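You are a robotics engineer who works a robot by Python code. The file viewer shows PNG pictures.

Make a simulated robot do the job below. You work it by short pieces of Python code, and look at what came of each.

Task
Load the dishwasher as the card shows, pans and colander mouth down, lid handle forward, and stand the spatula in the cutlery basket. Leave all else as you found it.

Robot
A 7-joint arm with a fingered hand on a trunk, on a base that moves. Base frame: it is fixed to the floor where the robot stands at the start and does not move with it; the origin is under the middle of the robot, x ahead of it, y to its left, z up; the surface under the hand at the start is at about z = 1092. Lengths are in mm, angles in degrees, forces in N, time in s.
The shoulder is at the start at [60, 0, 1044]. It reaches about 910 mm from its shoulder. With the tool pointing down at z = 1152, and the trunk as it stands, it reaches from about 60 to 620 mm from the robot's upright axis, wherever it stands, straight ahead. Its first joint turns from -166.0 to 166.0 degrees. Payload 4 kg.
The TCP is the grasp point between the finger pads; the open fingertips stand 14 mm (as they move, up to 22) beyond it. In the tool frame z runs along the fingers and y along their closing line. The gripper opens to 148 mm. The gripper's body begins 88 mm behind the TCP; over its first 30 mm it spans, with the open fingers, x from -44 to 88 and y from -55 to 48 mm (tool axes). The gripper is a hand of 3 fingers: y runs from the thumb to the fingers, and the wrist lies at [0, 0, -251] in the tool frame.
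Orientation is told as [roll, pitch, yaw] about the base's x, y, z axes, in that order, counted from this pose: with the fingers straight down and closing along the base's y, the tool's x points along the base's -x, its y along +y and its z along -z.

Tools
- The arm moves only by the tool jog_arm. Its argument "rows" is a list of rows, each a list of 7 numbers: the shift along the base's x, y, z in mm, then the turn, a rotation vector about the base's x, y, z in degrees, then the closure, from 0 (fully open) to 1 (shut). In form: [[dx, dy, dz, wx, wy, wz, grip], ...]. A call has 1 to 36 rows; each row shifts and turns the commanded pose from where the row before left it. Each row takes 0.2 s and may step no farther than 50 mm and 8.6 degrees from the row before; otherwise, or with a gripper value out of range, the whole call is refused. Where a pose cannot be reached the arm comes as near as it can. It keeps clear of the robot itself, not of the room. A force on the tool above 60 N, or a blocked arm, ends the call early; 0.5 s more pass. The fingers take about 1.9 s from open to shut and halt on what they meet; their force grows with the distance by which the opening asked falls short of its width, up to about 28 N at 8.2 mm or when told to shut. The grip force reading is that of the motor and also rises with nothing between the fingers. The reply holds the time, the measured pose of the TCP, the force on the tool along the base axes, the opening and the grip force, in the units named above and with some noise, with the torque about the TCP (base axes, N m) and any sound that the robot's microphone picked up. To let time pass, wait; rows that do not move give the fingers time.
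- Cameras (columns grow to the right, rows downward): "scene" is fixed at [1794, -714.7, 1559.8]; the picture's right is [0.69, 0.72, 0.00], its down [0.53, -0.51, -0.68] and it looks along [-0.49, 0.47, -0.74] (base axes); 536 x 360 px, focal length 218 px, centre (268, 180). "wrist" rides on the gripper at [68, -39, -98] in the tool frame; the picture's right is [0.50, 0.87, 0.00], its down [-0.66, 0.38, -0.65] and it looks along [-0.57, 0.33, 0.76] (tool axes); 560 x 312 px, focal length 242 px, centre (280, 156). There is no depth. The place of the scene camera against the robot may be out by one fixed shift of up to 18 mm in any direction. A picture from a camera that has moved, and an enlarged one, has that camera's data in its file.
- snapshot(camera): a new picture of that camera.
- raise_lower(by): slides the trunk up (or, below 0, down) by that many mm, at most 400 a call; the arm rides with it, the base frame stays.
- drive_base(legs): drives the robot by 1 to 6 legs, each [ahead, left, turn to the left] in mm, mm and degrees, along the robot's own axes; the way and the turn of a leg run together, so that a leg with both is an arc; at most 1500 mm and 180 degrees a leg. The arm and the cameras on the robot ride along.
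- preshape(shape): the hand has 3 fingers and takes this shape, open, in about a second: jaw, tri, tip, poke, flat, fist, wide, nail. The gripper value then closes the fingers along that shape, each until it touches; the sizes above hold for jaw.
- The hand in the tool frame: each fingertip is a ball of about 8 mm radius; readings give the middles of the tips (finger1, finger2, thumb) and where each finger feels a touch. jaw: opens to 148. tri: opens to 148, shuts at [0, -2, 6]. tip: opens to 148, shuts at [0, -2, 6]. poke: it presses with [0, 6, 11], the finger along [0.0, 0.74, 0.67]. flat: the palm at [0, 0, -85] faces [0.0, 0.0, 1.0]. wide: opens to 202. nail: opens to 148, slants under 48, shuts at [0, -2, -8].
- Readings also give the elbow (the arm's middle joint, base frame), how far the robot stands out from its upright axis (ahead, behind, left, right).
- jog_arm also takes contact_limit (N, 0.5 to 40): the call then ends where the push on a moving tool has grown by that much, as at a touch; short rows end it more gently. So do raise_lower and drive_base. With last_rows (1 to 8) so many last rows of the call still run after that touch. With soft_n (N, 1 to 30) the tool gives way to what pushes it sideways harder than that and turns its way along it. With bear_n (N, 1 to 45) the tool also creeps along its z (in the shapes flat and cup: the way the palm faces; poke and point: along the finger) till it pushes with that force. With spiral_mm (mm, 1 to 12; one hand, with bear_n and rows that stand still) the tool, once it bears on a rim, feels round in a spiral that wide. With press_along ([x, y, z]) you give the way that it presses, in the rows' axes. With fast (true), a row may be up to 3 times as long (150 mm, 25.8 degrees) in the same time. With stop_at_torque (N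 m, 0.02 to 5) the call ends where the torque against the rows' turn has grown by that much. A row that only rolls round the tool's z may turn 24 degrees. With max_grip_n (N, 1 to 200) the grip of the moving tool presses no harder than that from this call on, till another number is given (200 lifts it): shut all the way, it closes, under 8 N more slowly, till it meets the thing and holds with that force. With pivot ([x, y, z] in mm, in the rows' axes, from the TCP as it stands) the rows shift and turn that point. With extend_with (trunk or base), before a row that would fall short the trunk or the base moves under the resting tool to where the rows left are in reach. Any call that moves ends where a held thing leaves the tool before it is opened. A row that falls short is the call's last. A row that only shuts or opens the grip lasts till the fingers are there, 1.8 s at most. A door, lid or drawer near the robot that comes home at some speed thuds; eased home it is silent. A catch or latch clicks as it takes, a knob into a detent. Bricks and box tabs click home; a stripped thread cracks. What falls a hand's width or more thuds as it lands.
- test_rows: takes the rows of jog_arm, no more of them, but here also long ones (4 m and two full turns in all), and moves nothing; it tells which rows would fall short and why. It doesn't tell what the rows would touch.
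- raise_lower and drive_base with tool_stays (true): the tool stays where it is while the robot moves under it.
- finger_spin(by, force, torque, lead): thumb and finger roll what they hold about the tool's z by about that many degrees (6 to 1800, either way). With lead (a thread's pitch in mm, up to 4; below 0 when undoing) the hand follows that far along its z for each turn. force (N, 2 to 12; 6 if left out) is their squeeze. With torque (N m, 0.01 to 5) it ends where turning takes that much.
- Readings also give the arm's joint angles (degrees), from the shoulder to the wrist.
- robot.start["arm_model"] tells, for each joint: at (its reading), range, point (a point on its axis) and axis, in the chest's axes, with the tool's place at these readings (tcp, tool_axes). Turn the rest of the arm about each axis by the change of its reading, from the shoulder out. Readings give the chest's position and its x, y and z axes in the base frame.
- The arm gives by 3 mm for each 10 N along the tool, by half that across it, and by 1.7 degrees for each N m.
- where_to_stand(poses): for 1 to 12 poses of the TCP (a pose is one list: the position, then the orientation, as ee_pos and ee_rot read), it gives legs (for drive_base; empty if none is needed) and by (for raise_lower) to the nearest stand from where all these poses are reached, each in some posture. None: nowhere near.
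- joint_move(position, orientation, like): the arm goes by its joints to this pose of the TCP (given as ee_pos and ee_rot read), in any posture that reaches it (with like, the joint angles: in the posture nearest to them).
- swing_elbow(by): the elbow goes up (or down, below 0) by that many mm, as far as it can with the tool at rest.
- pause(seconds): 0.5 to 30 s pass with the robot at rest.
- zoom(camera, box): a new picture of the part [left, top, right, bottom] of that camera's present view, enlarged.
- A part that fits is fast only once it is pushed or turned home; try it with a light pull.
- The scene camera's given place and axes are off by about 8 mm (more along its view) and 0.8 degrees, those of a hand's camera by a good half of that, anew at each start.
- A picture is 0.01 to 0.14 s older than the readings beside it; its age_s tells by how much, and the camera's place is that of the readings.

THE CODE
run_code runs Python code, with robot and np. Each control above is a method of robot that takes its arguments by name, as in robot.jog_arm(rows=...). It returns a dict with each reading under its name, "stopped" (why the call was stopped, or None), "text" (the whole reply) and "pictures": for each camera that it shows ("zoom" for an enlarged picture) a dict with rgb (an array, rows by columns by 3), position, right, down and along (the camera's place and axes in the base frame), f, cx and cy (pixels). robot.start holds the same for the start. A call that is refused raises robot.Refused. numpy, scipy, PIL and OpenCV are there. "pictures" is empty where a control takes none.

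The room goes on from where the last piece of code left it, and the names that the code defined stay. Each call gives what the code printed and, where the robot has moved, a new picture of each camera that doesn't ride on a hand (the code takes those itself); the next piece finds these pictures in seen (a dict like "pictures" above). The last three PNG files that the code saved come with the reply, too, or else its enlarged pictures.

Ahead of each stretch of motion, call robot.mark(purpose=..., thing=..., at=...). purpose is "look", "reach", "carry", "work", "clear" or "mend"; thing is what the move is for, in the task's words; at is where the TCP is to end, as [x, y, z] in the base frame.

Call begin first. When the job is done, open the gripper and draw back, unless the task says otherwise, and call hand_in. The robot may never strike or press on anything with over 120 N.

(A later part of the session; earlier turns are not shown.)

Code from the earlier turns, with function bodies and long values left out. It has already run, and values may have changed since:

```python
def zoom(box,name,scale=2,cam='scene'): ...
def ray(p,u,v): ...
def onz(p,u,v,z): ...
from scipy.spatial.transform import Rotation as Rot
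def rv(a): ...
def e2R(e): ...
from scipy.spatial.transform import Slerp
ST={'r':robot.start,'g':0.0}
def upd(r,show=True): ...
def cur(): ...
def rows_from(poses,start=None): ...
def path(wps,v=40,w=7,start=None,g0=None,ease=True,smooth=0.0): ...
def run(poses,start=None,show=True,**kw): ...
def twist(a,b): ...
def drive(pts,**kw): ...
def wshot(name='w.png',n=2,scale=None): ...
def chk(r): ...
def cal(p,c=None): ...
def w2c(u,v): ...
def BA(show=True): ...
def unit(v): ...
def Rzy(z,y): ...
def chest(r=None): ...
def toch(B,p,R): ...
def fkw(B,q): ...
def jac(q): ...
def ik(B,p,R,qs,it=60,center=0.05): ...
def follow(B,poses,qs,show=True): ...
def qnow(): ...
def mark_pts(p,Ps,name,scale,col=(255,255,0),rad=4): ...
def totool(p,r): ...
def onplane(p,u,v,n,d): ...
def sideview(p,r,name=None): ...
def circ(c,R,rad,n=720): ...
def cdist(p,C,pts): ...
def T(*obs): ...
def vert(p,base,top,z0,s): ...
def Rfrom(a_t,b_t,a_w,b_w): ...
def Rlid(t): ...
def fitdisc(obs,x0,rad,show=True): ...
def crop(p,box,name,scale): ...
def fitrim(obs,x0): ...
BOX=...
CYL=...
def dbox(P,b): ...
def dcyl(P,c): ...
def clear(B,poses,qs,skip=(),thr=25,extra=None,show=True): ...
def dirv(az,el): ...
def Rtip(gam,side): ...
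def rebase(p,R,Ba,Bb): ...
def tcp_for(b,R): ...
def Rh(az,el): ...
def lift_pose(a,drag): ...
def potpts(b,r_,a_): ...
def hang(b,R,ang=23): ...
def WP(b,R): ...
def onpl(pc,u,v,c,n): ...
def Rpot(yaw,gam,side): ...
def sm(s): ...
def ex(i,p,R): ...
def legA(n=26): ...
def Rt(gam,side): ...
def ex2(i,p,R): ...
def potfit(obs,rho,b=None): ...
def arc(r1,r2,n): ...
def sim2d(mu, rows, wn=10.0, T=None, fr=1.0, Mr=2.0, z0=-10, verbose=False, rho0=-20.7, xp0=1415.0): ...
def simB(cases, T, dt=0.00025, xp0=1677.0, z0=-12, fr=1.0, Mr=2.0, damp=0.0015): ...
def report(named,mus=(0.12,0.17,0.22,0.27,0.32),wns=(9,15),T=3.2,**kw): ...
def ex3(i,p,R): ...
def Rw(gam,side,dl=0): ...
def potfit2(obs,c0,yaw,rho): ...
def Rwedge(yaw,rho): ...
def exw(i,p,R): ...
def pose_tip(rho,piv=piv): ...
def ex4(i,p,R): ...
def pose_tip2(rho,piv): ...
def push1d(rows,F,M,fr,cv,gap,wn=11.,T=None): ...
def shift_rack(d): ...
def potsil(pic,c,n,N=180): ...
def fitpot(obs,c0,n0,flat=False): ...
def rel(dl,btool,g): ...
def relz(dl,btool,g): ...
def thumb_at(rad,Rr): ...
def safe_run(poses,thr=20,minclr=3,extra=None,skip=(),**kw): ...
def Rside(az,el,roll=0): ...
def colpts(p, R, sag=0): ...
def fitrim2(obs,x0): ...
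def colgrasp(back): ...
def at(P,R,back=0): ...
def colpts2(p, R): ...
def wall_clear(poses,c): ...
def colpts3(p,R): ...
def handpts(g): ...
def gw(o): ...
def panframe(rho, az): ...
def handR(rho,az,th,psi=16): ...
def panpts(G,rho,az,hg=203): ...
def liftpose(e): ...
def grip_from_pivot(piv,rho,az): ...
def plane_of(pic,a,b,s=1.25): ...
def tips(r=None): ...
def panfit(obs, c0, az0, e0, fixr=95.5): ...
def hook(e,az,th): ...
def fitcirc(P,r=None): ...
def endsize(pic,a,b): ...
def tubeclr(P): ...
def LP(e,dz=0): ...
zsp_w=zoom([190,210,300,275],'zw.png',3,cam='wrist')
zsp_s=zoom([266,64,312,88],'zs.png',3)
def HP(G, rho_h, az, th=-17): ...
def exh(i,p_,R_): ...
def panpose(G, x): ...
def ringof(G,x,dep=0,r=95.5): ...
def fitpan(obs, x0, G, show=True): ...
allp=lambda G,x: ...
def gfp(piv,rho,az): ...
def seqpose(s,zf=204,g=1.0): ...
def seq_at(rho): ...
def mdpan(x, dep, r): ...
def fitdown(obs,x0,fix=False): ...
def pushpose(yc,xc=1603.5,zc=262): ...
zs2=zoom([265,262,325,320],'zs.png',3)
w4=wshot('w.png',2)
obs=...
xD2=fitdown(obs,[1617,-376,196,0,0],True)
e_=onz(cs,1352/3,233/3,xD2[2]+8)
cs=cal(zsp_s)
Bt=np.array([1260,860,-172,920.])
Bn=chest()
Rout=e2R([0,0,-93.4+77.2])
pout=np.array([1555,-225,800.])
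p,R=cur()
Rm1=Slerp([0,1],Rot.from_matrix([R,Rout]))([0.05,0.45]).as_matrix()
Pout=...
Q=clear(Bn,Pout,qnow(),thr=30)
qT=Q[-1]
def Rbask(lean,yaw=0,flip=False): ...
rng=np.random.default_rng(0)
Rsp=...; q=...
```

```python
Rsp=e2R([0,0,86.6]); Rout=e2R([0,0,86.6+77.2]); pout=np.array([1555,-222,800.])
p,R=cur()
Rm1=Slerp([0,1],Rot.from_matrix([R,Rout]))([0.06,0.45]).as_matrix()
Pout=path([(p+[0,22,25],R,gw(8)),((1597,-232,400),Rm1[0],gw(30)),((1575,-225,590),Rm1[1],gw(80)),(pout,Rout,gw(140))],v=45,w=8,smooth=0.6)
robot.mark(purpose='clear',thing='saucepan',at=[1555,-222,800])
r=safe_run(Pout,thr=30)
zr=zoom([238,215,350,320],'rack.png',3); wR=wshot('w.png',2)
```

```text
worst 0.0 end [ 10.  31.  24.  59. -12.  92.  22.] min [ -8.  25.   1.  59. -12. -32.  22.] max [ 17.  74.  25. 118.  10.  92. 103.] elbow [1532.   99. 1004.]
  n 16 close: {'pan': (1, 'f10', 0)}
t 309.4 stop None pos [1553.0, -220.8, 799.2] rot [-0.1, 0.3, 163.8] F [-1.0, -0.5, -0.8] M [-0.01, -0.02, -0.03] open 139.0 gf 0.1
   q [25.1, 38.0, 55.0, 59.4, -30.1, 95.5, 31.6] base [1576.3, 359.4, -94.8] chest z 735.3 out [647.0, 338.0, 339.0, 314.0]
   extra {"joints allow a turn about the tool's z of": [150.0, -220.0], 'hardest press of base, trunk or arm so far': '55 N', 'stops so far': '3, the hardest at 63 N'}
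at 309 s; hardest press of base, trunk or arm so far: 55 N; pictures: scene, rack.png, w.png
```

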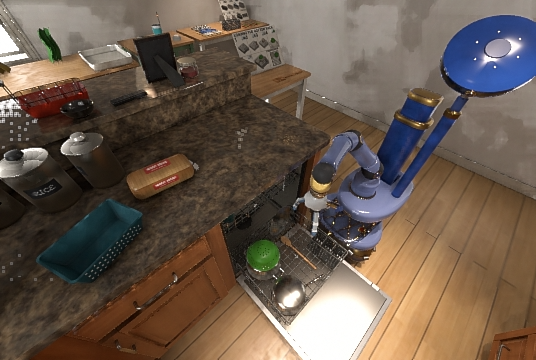

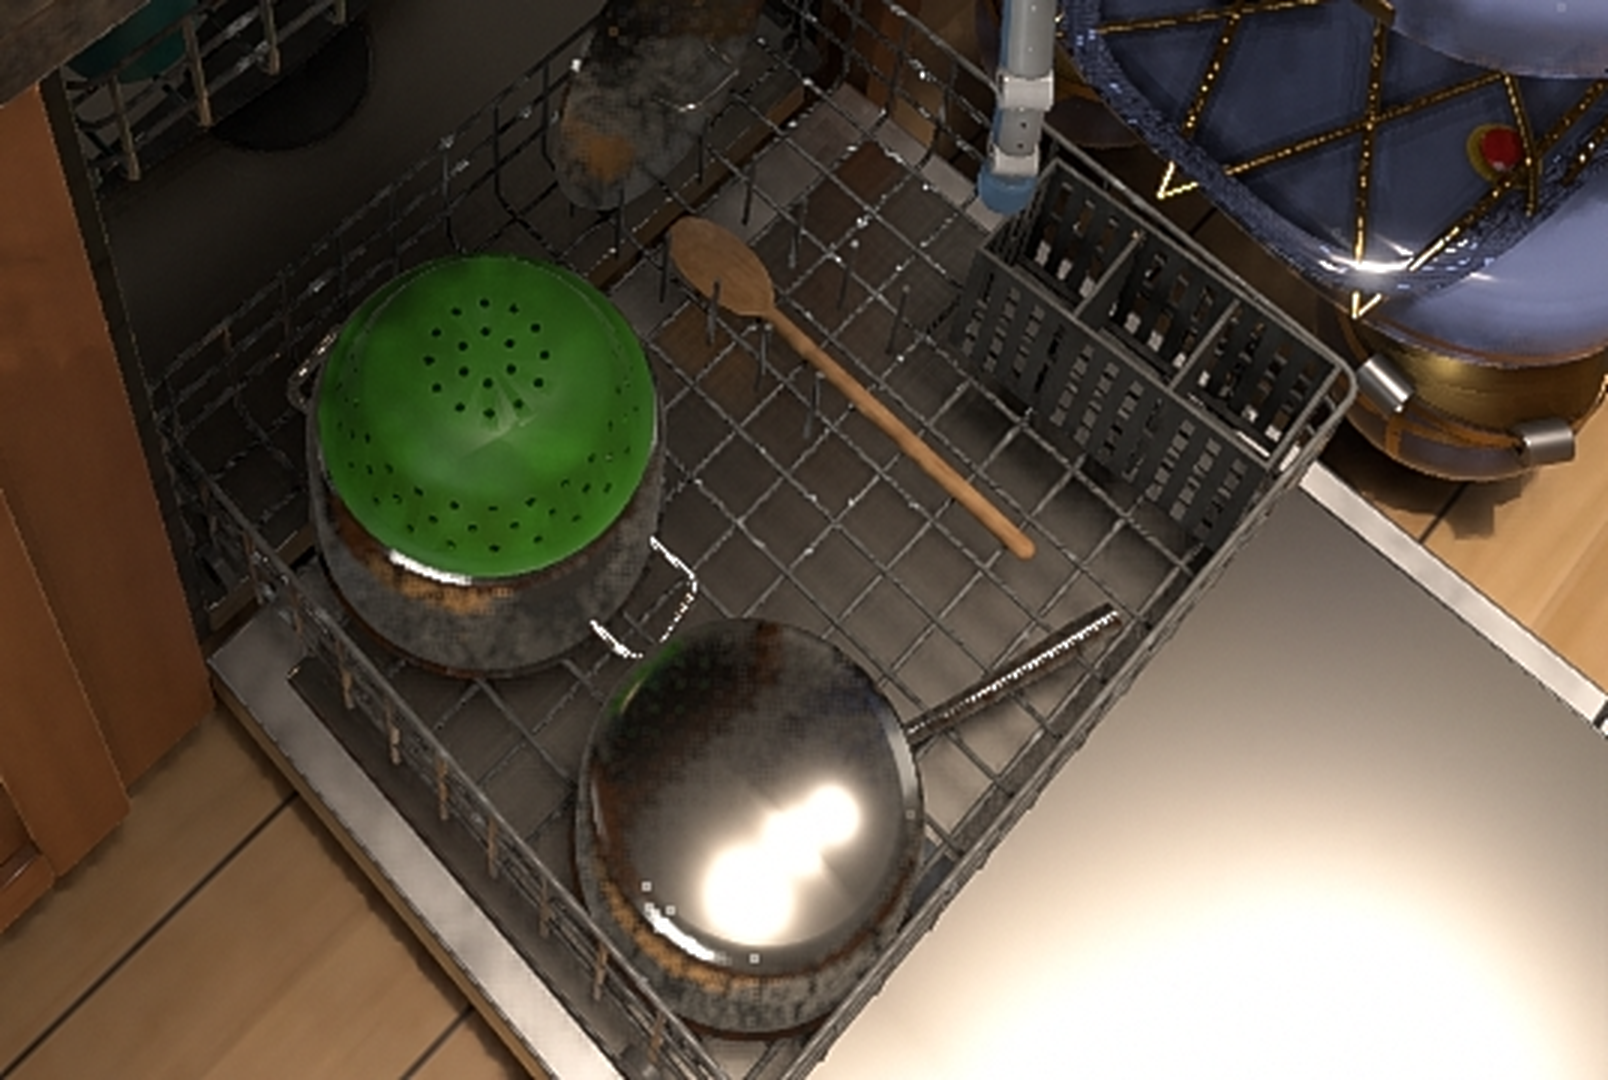

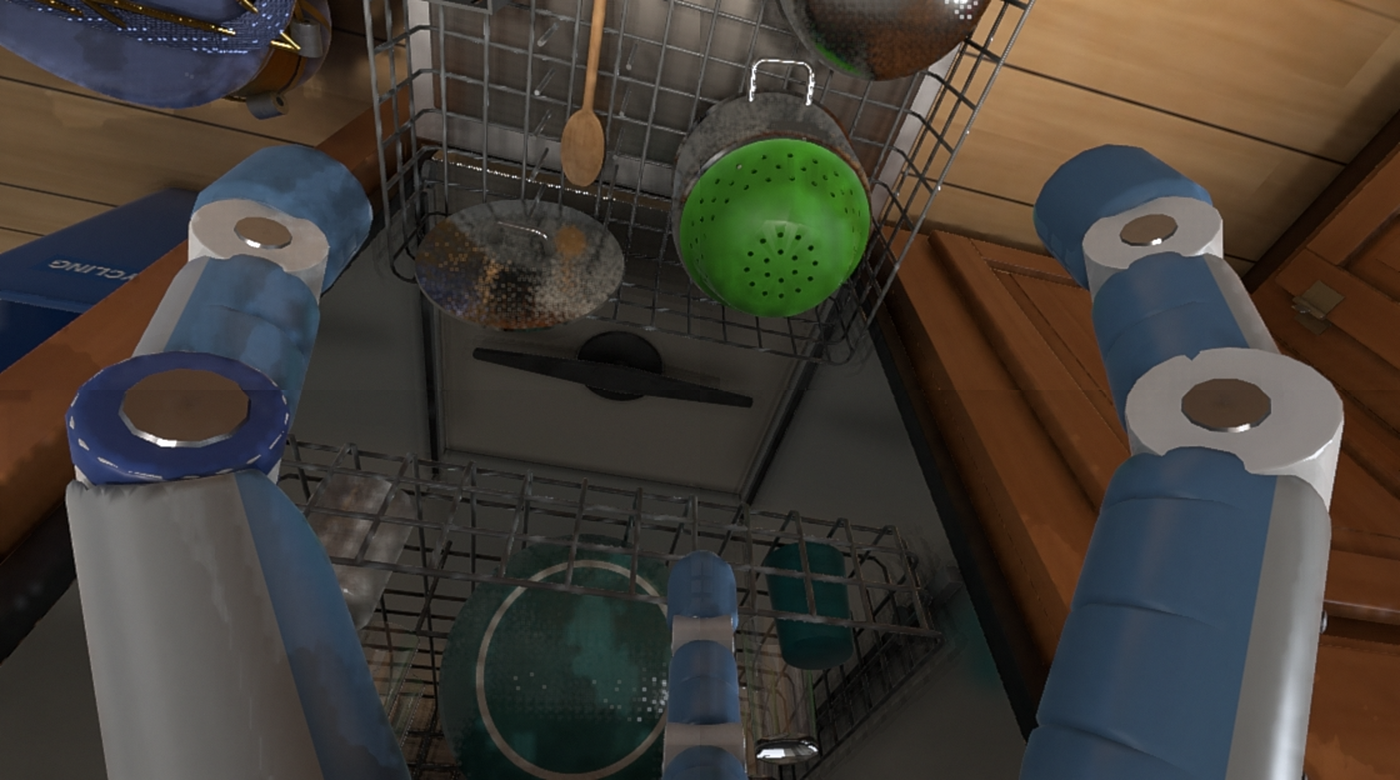

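```python
print(ST['r']['elbow'])
zb=zoom([298,226,338,270],'zs.png',3)
def sweep(pts,z,q,extra=None,thr=60):
    a=np.array(ST['r']['robot x, y, heading'],float); out={}; dmin=1e9
    for b in pts:
        b=np.array(b,float); b[2]=a[2]+(b[2]-a[2]+180)%360-180; tw=twist(a,b); x=a.copy()
        for k in range(30):
            h=np.radians(x[2]+tw[2]/60); x=x+np.array([np.cos(h)*tw[0]-np.sin(h)*tw[1],np.sin(h)*tw[0]+np.cos(h)*tw[1],tw[2]])/30
            B=np.r_[x,z]; p,R,J=fkw(B,q); H,N=handpts(ST['g']); P_=H[:,:3]@R.T+p; rad=H[:,3]; N=list(N)
            for nm,u,v,r0,r1 in (('upper',J[1],J[3],62,55),('fore',J[3],J[5],55,40)):
                s=np.linspace(0,1,8)[:,None]; P_=np.r_[P_,u*(1-s)+v*s]; rad=np.r_[rad,np.linspace(r0,r1,8)]; N+=[nm]*8
            if extra is not None: E=extra(p,R); P_=np.r_[P_,E]; rad=np.r_[rad,np.zeros(len(E))]; N+=['held']*len(E)
            for kk,bb in BOX.items():
                d=dbox(P_,bb)-rad; j=d.argmin()
                if d[j]<thr and (kk not in out or d[j]<out[kk][0]): out[kk]=(round(float(d[j])),N[j])
            dmin=min(dmin,dbox(np.array([[x[0],x[1],100]]),BOX['bin'])[0])
        a=b
    print(out,'base centre to bin',round(dmin),'end',x.round(),'tcp',p.round())
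sweep([(1535,715,-122),(1262,860,-172)],920,qnow())
```

```text
[1486.5, 90.2, 986.7]
{'counter': (53, 'f20')} base centre to bin 328 end [1262.  860. -172.] tcp [690. 754. 985.]
at 309 s; hardest press of base, trunk or arm so far: 55 N; pictures: zs.png
```

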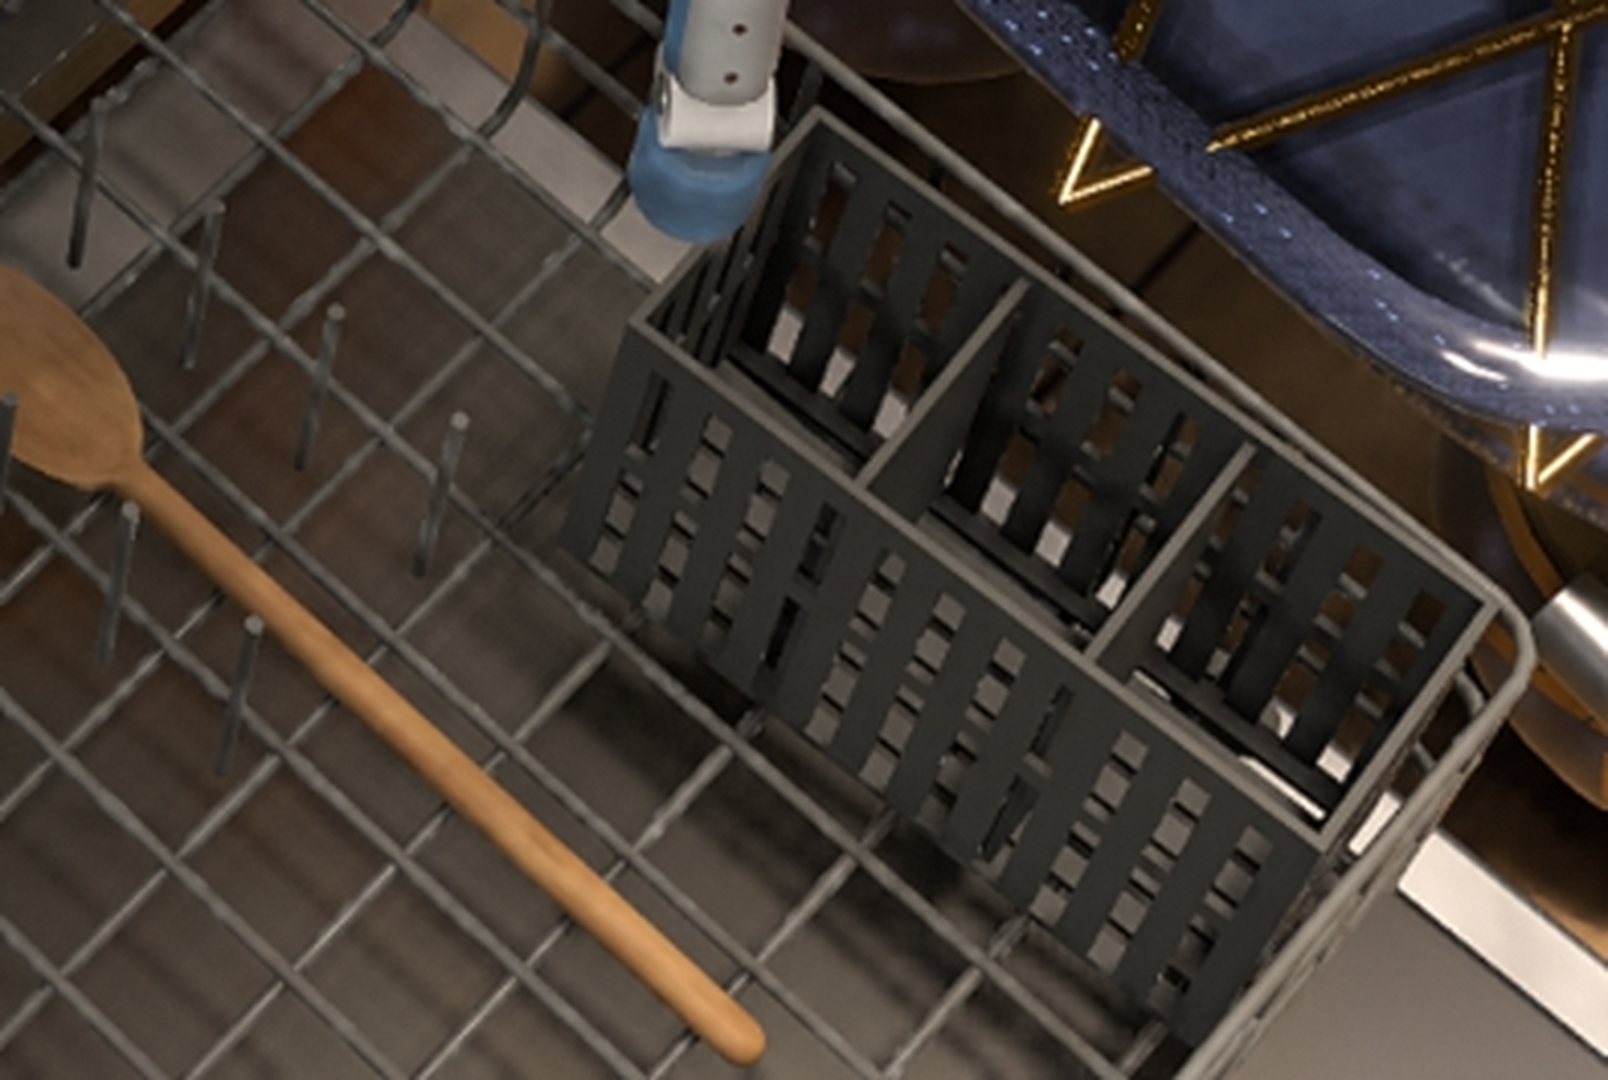

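```python
cs=cal(zb)
for z_ in (318,323):
    print(z_,[onz(cs,u/3,v/3,z_).round()[:2] for u,v in [(636,322),(818,112),(1492,603),(1322,840),(858,490),(1026,280),(1088,664),(1254,444)]])
robot.mark(purpose='reach',thing='spatula',at=[628,735,866])
chk(upd(robot.raise_lower(by=185),False))
upd(robot.preshape(shape='nail')); ST['shape']='nail'; ST['g']=0.0
r=drive([(1535,715,-122),(1262,860,-172)])
w5=wshot('w.png',2)
```

```text
318 [array([1512.,  -56.]), array([1507.,   26.]), array([1704.,   37.]), array([1709.,  -43.]), array([1579.,  -52.]), array([1573.,   26.]), array([1645.,  -48.]), array([1639.,   30.])]
323 [array([1513.,  -59.]), array([1508.,   23.]), array([1704.,   34.]), array([1709.,  -46.]), array([1579.,  -54.]), array([1574.,   23.]), array([1645.,  -50.]), array([1640.,   27.])]
t 313.1 stop None pos [1553.2, -222.2, 983.2] rot [-0.1, 0.3, 163.8] F [-0.4, 0.6, 0.6] M [0.03, 0.0, 0.05] open 145.8 gf 0.1
   q [24.9, 38.0, 54.9, 59.0, -30.1, 95.8, 31.5] base [1576.3, 359.4, -94.8] chest z 917.6 out [648.0, 338.0, 339.0, 314.0]
   extra {'hardest press of base, trunk or arm so far': '55 N', 'stops so far': '3, the hardest at 63 N'}
t 317.9 stop None pos [688.1, 759.3, 984.8] rot [-0.1, 0.1, 86.1] F [0.2, 0.6, 0.3] M [-0.03, -0.03, 0.02] open 145.7 gf 0.1
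   q [25.0, 37.9, 54.9, 59.2, -30.2, 95.8, 31.6] base [1258.8, 860.4, -172.3] chest z 918.3 out [648.0, 339.0, 339.0, 298.0]
   extra {'hardest press of base, trunk or arm so far': '55 N', 'stops so far': '3, the hardest at 63 N'}
at 318 s; hardest press of base, trunk or arm so far: 55 N; pictures: scene, w.png
```

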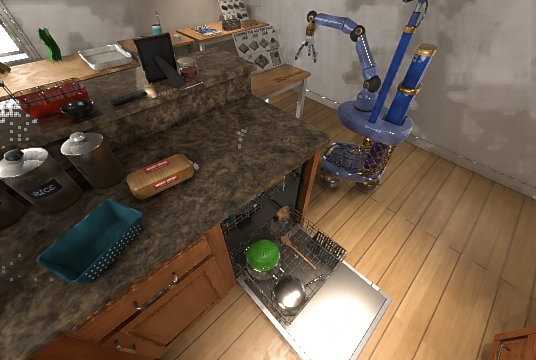

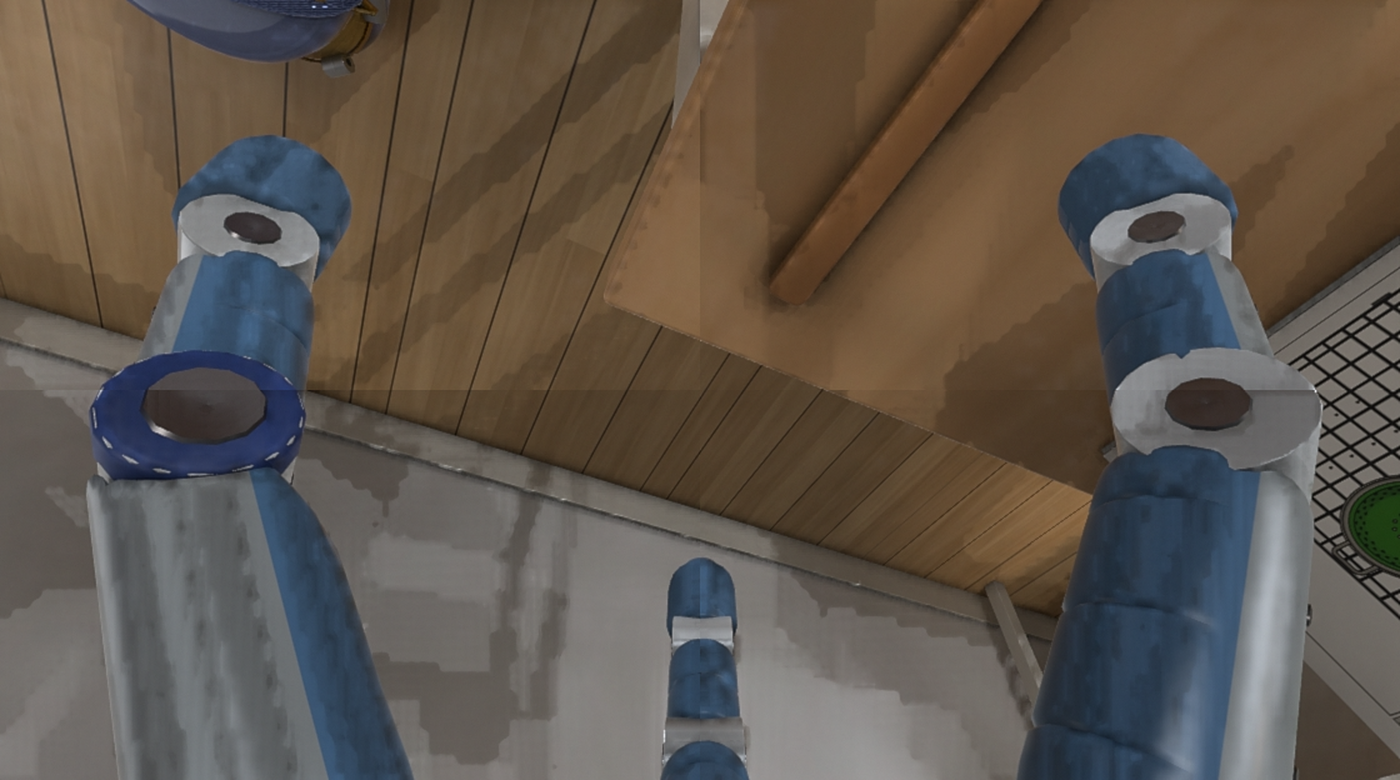

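```python
zw5=zoom([290,0,430,135],'zw.png',3,cam='wrist')
cw=cal(w5)
for z_ in (858,862): print(z_,[onz(cw,u/1.25,v/1.25,z_).round(1)[:2] for u,v in [(771,293),(803,303),(985,0),(1040,0),(606,300)]])
Rsp=e2R([0,0,86.6])
P=path([((640,740,935),Rsp,1-60/148),((628,735,897),Rsp,1-34/148)],v=30,smooth=0.6)
r=safe_run(P,thr=30,max_grip_n=6); print(r['fingertips'])
w6=wshot('w.png',2)
```

```text
858 [array([637.4, 794.7]), array([622.4, 793.1]), array([630.9, 673.3]), array([615.4, 665.7]), array([699.8, 828.7])]
862 [array([639. , 792.8]), array([624.2, 791.1]), array([632.6, 673.5]), array([617.3, 666.1]), array([700.3, 826.1])]
worst 0.0 end [ 12.  48.  37.  50. -27.  89.  27.] min [ 12.  39.  37.  50. -29.  89.  27.] max [ 22.  48.  51.  57. -27.  95.  30.] elbow [ 931.  851. 1123.]
  n 5 close: {'table': (22, 'thumb0', 4)}
t 320.1 stop None pos [627.8, 735.4, 897.1] rot [0.0, 0.1, 86.7] F [0.6, -0.4, -0.3] M [-0.01, 0.02, -0.01] open 32.8 gf 0.0
   q [15.8, 50.6, 48.9, 50.4, -35.5, 90.7, 30.7] base [1259.0, 860.2, -172.2] chest z 918.3 out [701.0, 338.0, 339.0, 297.0]
   extra {"joints allow a turn about the tool's z of": [150.0, -210.0], 'hardest press of base, trunk or arm so far': '55 N', 'stops so far': '3, the hardest at 63 N'}
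[[21.2, 11.7, -7.9], [-21.0, 11.8, -8.0], [-0.6, -29.0, -7.0]]
at 320 s; hardest press of base, trunk or arm so far: 55 N; pictures: scene, zw.png, w.png
```

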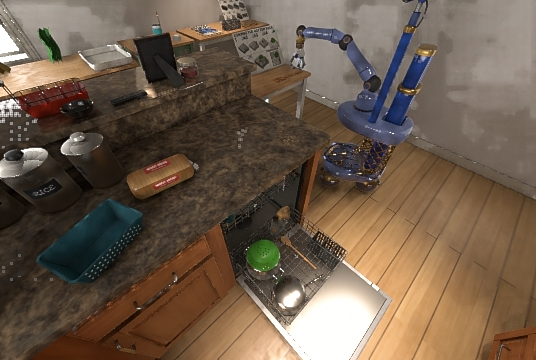

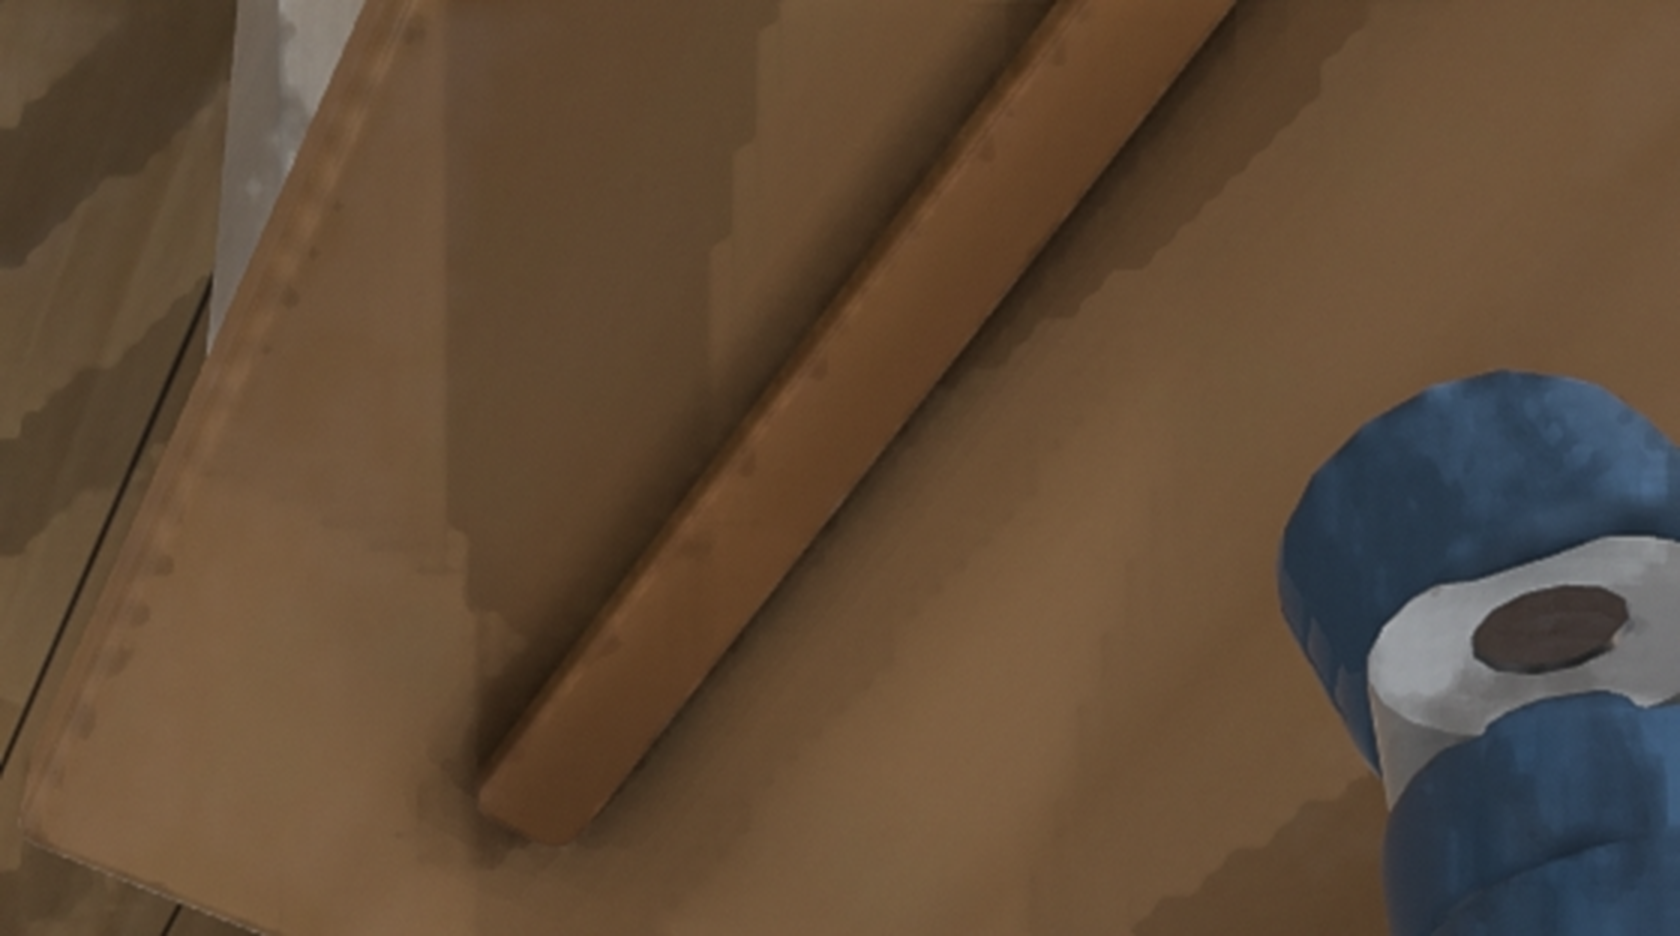

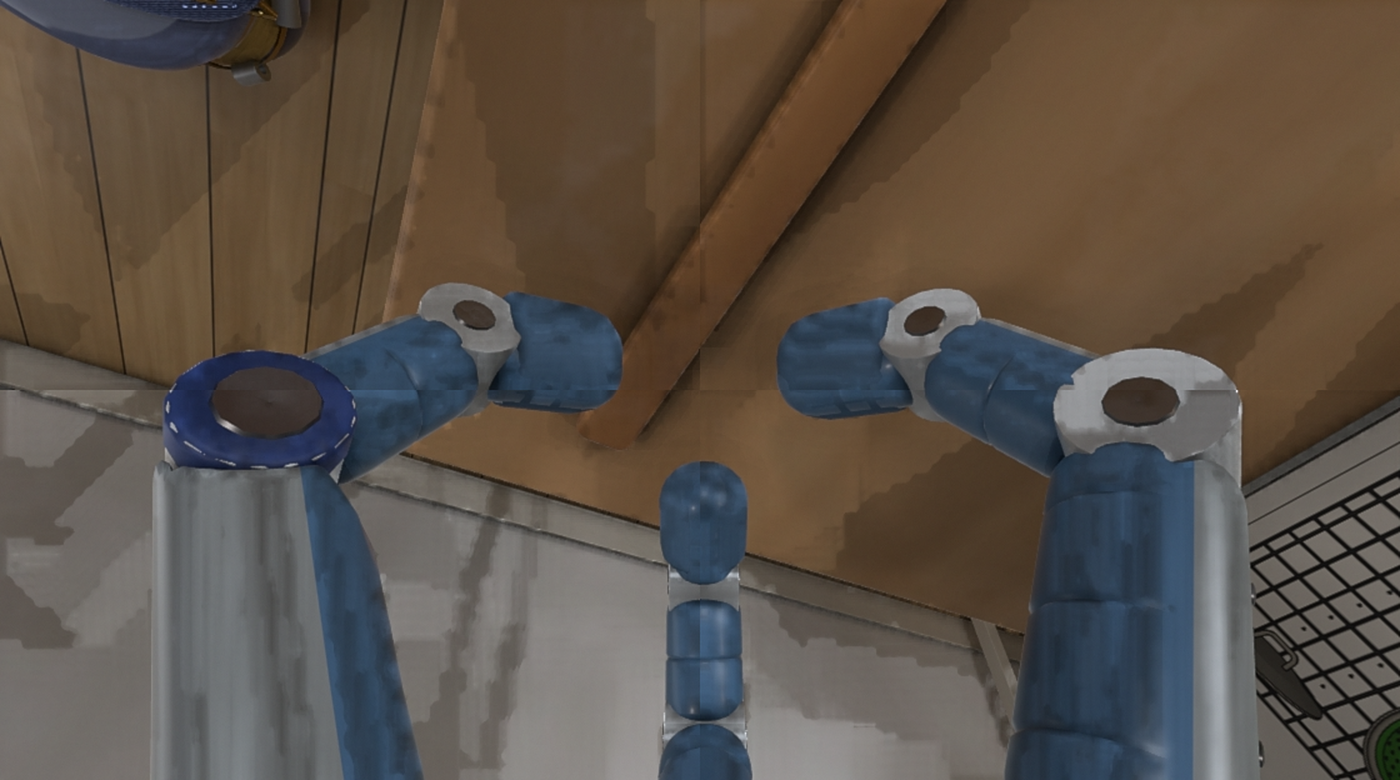

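```python
print('end -x top',T((zw5,570,845,3),(w6,628,447,1.25)))
print('end +x top',T((zw5,480,805,3),(w6,580,432,1.25)))
# far (-x) top edge as a line in both pictures
def pl_(pic,a,b,s):
    c=cal(pic); o,r1=ray(c,a[0]/s,a[1]/s); _,r2=ray(c,b[0]/s,b[1]/s); n_=unit(np.cross(r1,r2)); return n_,n_@o
n1,d1_=pl_(zw5,(1232,3),(600,812),3); n2,d2_=pl_(w6,(945,2),(650,420),1.25)
for y in (680,735,790):
    xz=np.linalg.solve([[n1[0],n1[2]],[n2[0],n2[2]]],[d1_-n1[1]*y,d2_-n2[1]*y]); print('far top edge y',y,xz.round(1))
n1,d1_=pl_(zw5,(1057,3),(484,780),3); n2,d2_=pl_(w6,(843,2),(630,335),1.25)
for y in (680,735,790):
    xz=np.linalg.solve([[n1[0],n1[2]],[n2[0],n2[2]]],[d1_-n1[1]*y,d2_-n2[1]*y]); print('near bottom edge y',y,xz.round(1))
cw=cal(w6)
for z_ in (855,858,862): print(z_,[onz(cw,u/1.25,v/1.25,z_).round(1)[:2] for u,v in [(843,2),(700,228),(945,2),(735,305),(650,420)]])
```

```text
end -x top (array([626. , 790.3, 864.6]), [0.8, 0.8])
end +x top (array([641.6, 790.2, 864.7]), [0.5, 0.5])
far top edge y 680 [624.9 877. ]
far top edge y 735 [628.  877.5]
far top edge y 790 [631.2 878. ]
near bottom edge y 680 [637.9 869.7]
near bottom edge y 735 [643.2 874. ]
near bottom edge y 790 [648.6 878.2]
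855 [array([633.1, 666.2]), array([636.9, 720.4]), array([615.3, 657.4]), array([618.7, 736. ]), array([622.2, 785. ])]
858 [array([633.8, 666.1]), array([637.6, 719.1]), array([616.5, 657.5]), array([619.7, 734.4]), array([623.2, 782.3])]
862 [array([634.8, 666. ]), array([638.5, 717.4]), array([618. , 657.6]), array([621.2, 732.2]), array([624.5, 778.7])]
at 320 s; hardest press of base, trunk or arm so far: 55 N; pictures: none, as the robot has not moved
```

```python
g_=ST['g']; Rsp=e2R([0,0,87.0])
robot.mark(purpose='reach',thing='spatula',at=[621,733,857])
P=path([((621.3,733.5,878),Rsp,g_),((621.3,733.5,864),Rsp,g_)],v=13,smooth=0.3)
chk(run(P))
r=upd(robot.jog_arm(rows=[[0,0,0,0,0,0,g_]]*5,bear_n=3)); tips()
w7=wshot('w.png',2)
```

```text
t 321.4 stop None pos [623.9, 732.9, 863.7] rot [0.1, 0.1, 87.1] F [0.0, 0.2, 0.1] M [0.0, 0.01, 0.02] open 35.3 gf 0.0
   q [15.9, 52.4, 47.7, 53.1, -35.9, 86.6, 31.0] base [1259.0, 860.2, -172.2] chest z 918.3 out [707.0, 338.0, 339.0, 297.0]
   extra {"joints allow a turn about the tool's z of": [150.0, -210.0], 'hardest press of base, trunk or arm so far': '55 N', 'stops so far': '3, the hardest at 63 N'}
t 322.9 stop None pos [622.0, 733.2, 859.2] rot [0.1, 0.1, 87.2] F [-0.1, 0.3, 2.7] M [-0.02, -0.02, -0.01] open 35.0 gf 0.1
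   q [16.1, 52.5, 47.6, 53.8, -35.9, 85.9, 31.1] base [1259.0, 860.2, -172.2] chest z 918.3 out [707.0, 338.0, 339.0, 297.0]
   extra {'mean force': [0.16, -0.01, 0.92], 'touch': [[17.7, 9.3, -1.4], [-17.6, 9.9, -1.2], [-0.6, -23.3, -1.6]], "joints allow a turn about the tool's z of": [150.0, -210.0], 'hardest press of base, trunk or arm so far': '55 N', 'stops so far': '3, the hardest at 63 N'}
tips [[21.2, 12.4, -9.3], [-20.2, 12.1, -9.4], [1.3, -25.0, -8.6]]
  n [-0.38 -0.34  0.86] d 9.2
  n [ 0.29 -0.25  0.92] d 8.9
  n [-0.26  0.23  0.94] d 7.4
at 323 s; hardest press of base, trunk or arm so far: 55 N; pictures: scene, w.png
```

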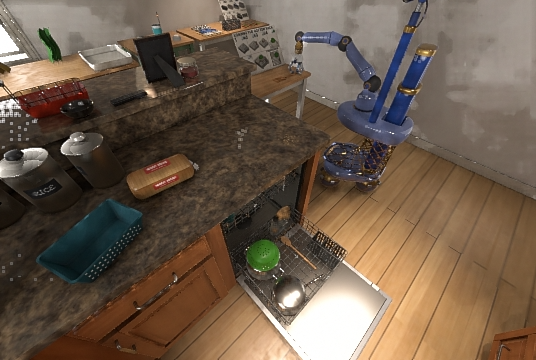

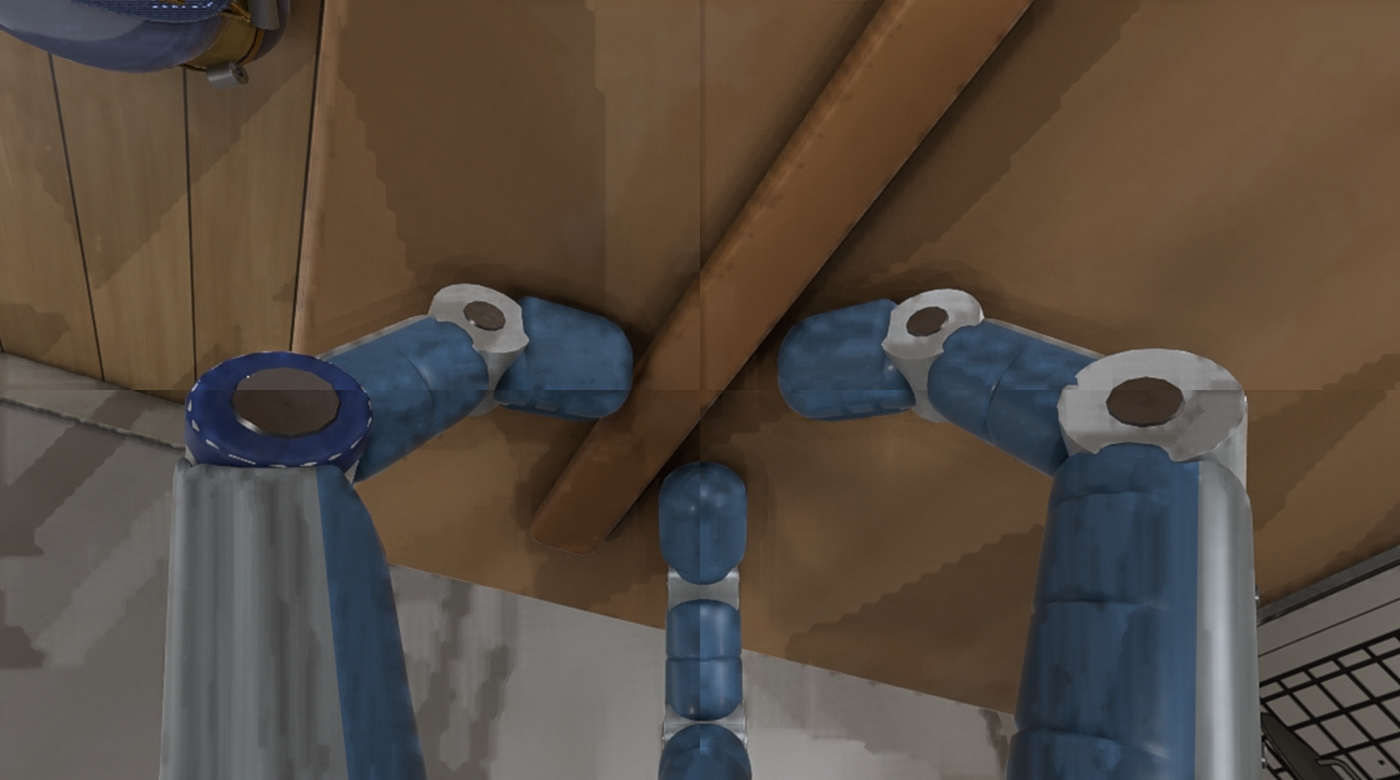

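```python
r=upd(robot.jog_arm(rows=[[0,0,0,0,0,0,1.0]]*3,bear_n=3,max_grip_n=6)); ST['g']=1.0; tips()
w7=wshot('w.png',2)
```

```text
t 324.0 stop None pos [621.7, 733.7, 859.2] rot [0.0, 0.1, 87.1] F [-1.2, 0.7, 3.0] M [0.05, -0.03, -0.02] open 23.6 gf 0.1
   q [16.1, 52.5, 47.6, 53.7, -35.9, 85.9, 31.1] base [1259.0, 860.2, -172.2] chest z 918.3 out [705.0, 339.0, 339.0, 297.0]
   extra {'mean force': [-0.42, 0.28, 3.17], 'touch': [None, [-12.4, 5.2, -3.1], [-0.5, -18.0, -5.0]], "joints allow a turn about the tool's z of": [150.0, -210.0], 'hardest press of base, trunk or arm so far': '55 N', 'stops so far': '3, the hardest at 63 N'}
tips [[17.7, 9.4, -6.8], [-12.1, 8.3, -7.7], [0.9, -22.9, -7.6]]
  n [-0.05 -0.56  0.83] d 5.6
  n [-0.24  0.86  0.45] d 5.7
at 324 s; hardest press of base, trunk or arm so far: 55 N; pictures: scene, w.png
```

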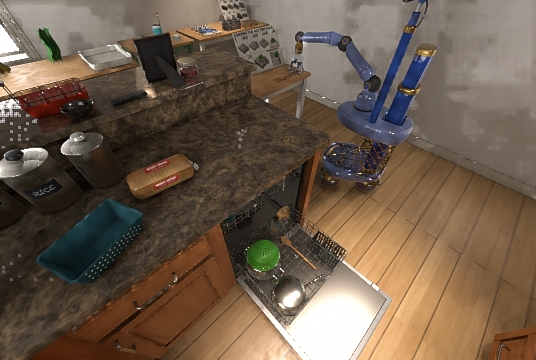

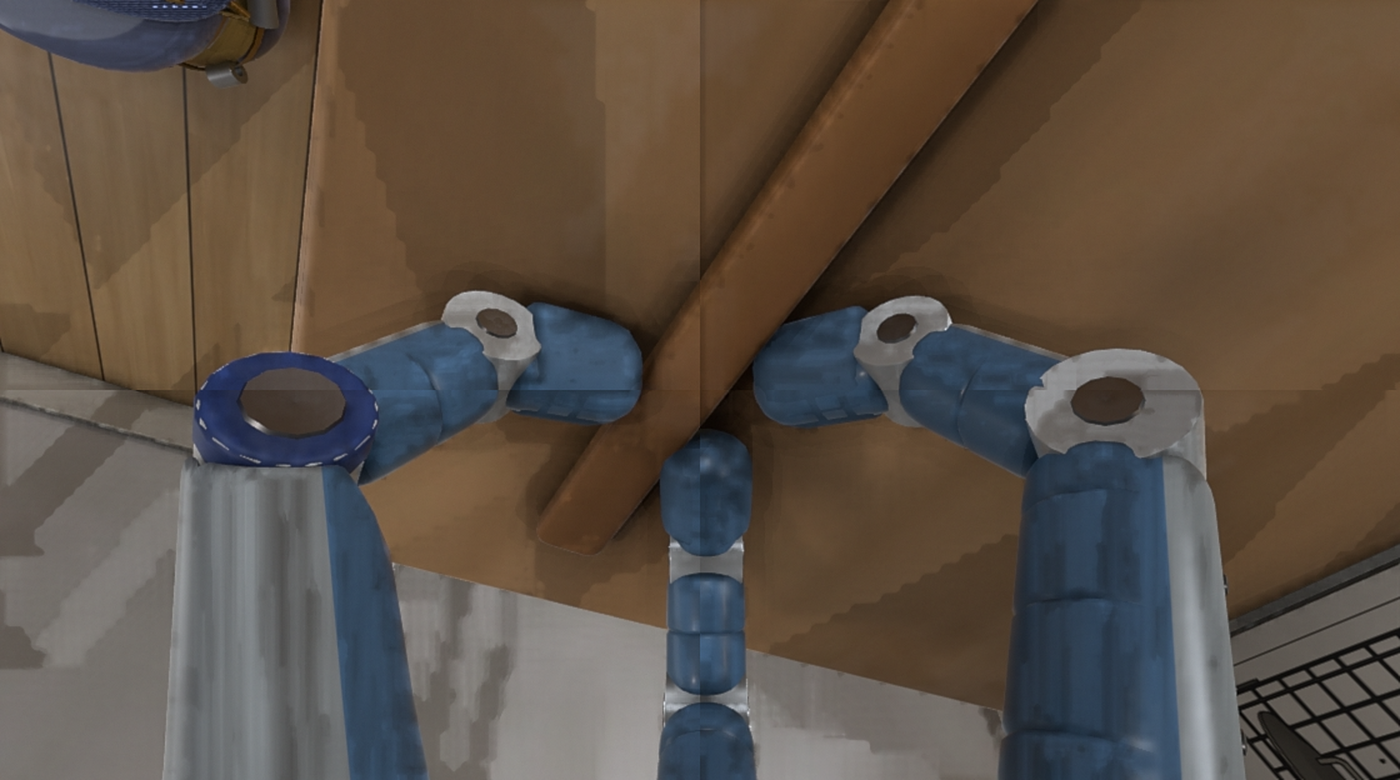

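```python
r=upd(robot.jog_arm(rows=[[0,0,0,0,0,0,1.0]]*4,bear_n=3,max_grip_n=7)); tips()
w7=wshot('w.png',2)
```

```text
t 325.2 stop None pos [622.1, 733.3, 859.0] rot [0.0, 0.1, 87.1] F [-0.6, 0.5, 0.9] M [-0.01, 0.03, 0.0] open 18.6 gf 6.6
   q [16.2, 52.5, 47.6, 53.8, -35.9, 85.8, 31.2] base [1259.0, 860.1, -172.2] chest z 918.3 out [703.0, 338.0, 339.0, 297.0]
   extra {'mean force': [-0.2, 0.93, 2.87], 'touch': [[9.9, 0.9, -5.2], [-4.3, 0.8, -3.0], [-0.3, -16.0, -8.3]], "joints allow a turn about the tool's z of": [150.0, -210.0], 'hardest press of base, trunk or arm so far': '55 N', 'stops so far': '3, the hardest at 63 N'}
tips [[11.4, 8.5, -11.5], [-7.0, 7.5, -9.3], [-0.2, -22.5, -9.2]]
  n [-0.15 -0.76  0.63] d 10.0
  n [ 0.28 -0.7   0.66] d 9.6
  n [-0.02  0.99  0.14] d 6.6
at 325 s; hardest press of base, trunk or arm so far: 55 N; pictures: scene, w.png
```

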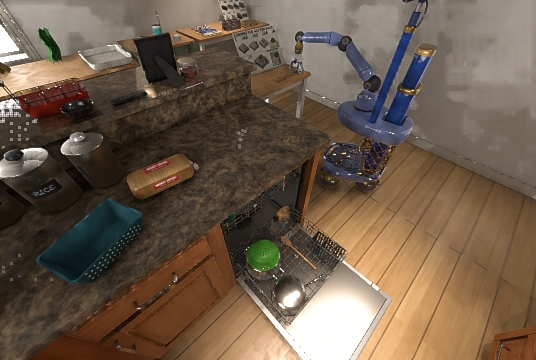

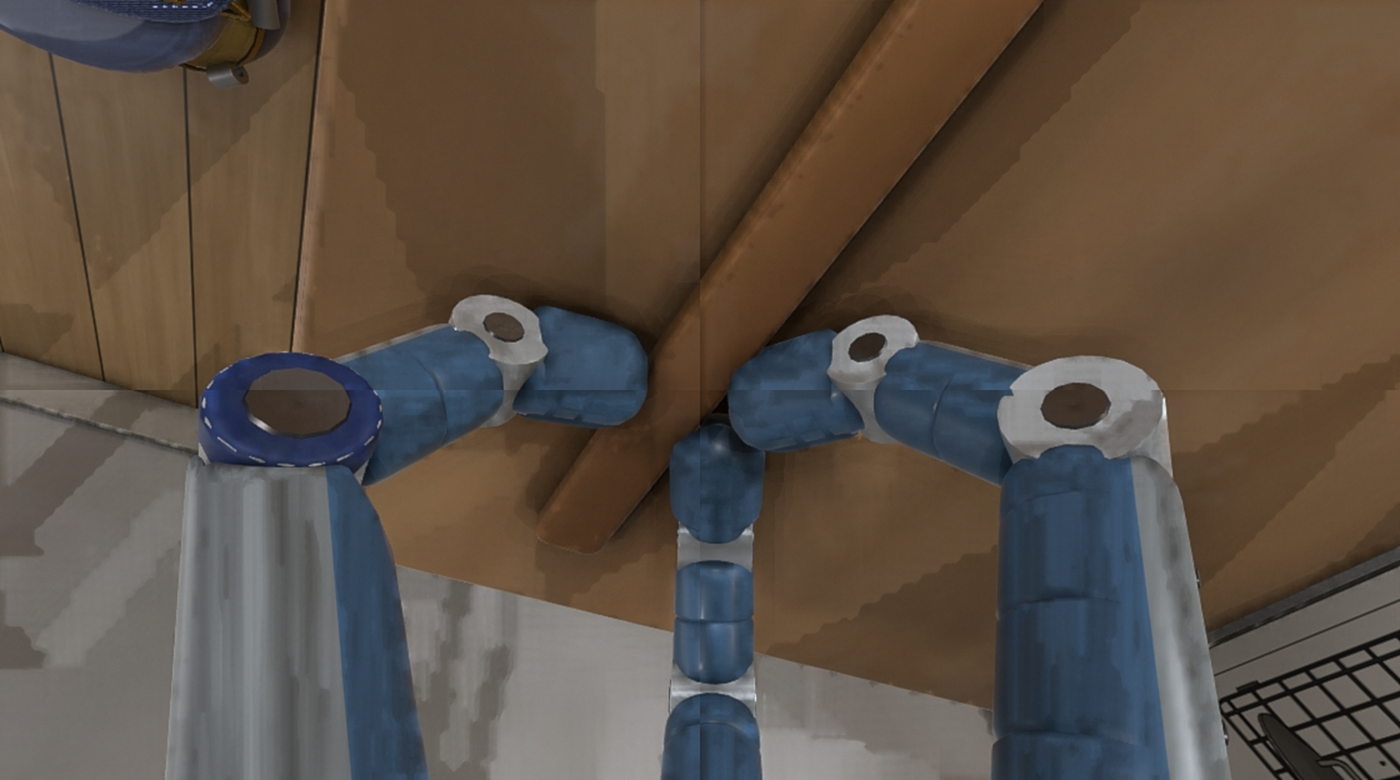

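```python
robot.mark(purpose='carry',thing='spatula',at=[1580,-12,435])
r=upd(robot.jog_arm(rows=[[0,0,d_,0,0,0,1.0] for d_ in (5,8,8,8,8,8)])); tips()
w8=wshot('w.png',2); zs=zoom([266,55,322,92],'zs.png',3)
```

```text
t 327.4 stop None pos [623.5, 732.8, 904.1] rot [0.0, 0.0, 87.1] F [-0.3, -0.5, -0.4] M [-0.02, 0.05, -0.02] open 17.6 gf 7.0
   q [13.5, 51.5, 47.1, 46.0, -35.0, 92.9, 29.0] base [1259.0, 860.2, -172.2] chest z 918.3 out [702.0, 338.0, 340.0, 297.0]
   extra {'touch': [[9.1, 0.9, -4.8], [-5.1, 0.8, -3.7], [-1.0, -16.1, -7.7]], "joints allow a turn about the tool's z of": [150.0, -210.0], 'hardest press of base, trunk or arm so far': '55 N', 'stops so far': '3, the hardest at 63 N'}
tips [[11.4, 8.5, -11.5], [-6.5, 7.5, -8.9], [0.1, -22.4, -6.8]]
  n [-0.22 -0.73  0.64] d 10.4
  n [ 0.16 -0.78  0.6 ] d 8.6
  n [-0.17  0.98 -0.14] d 6.5
at 327 s; hardest press of base, trunk or arm so far: 55 N; pictures: scene, w.png, zs.png
```

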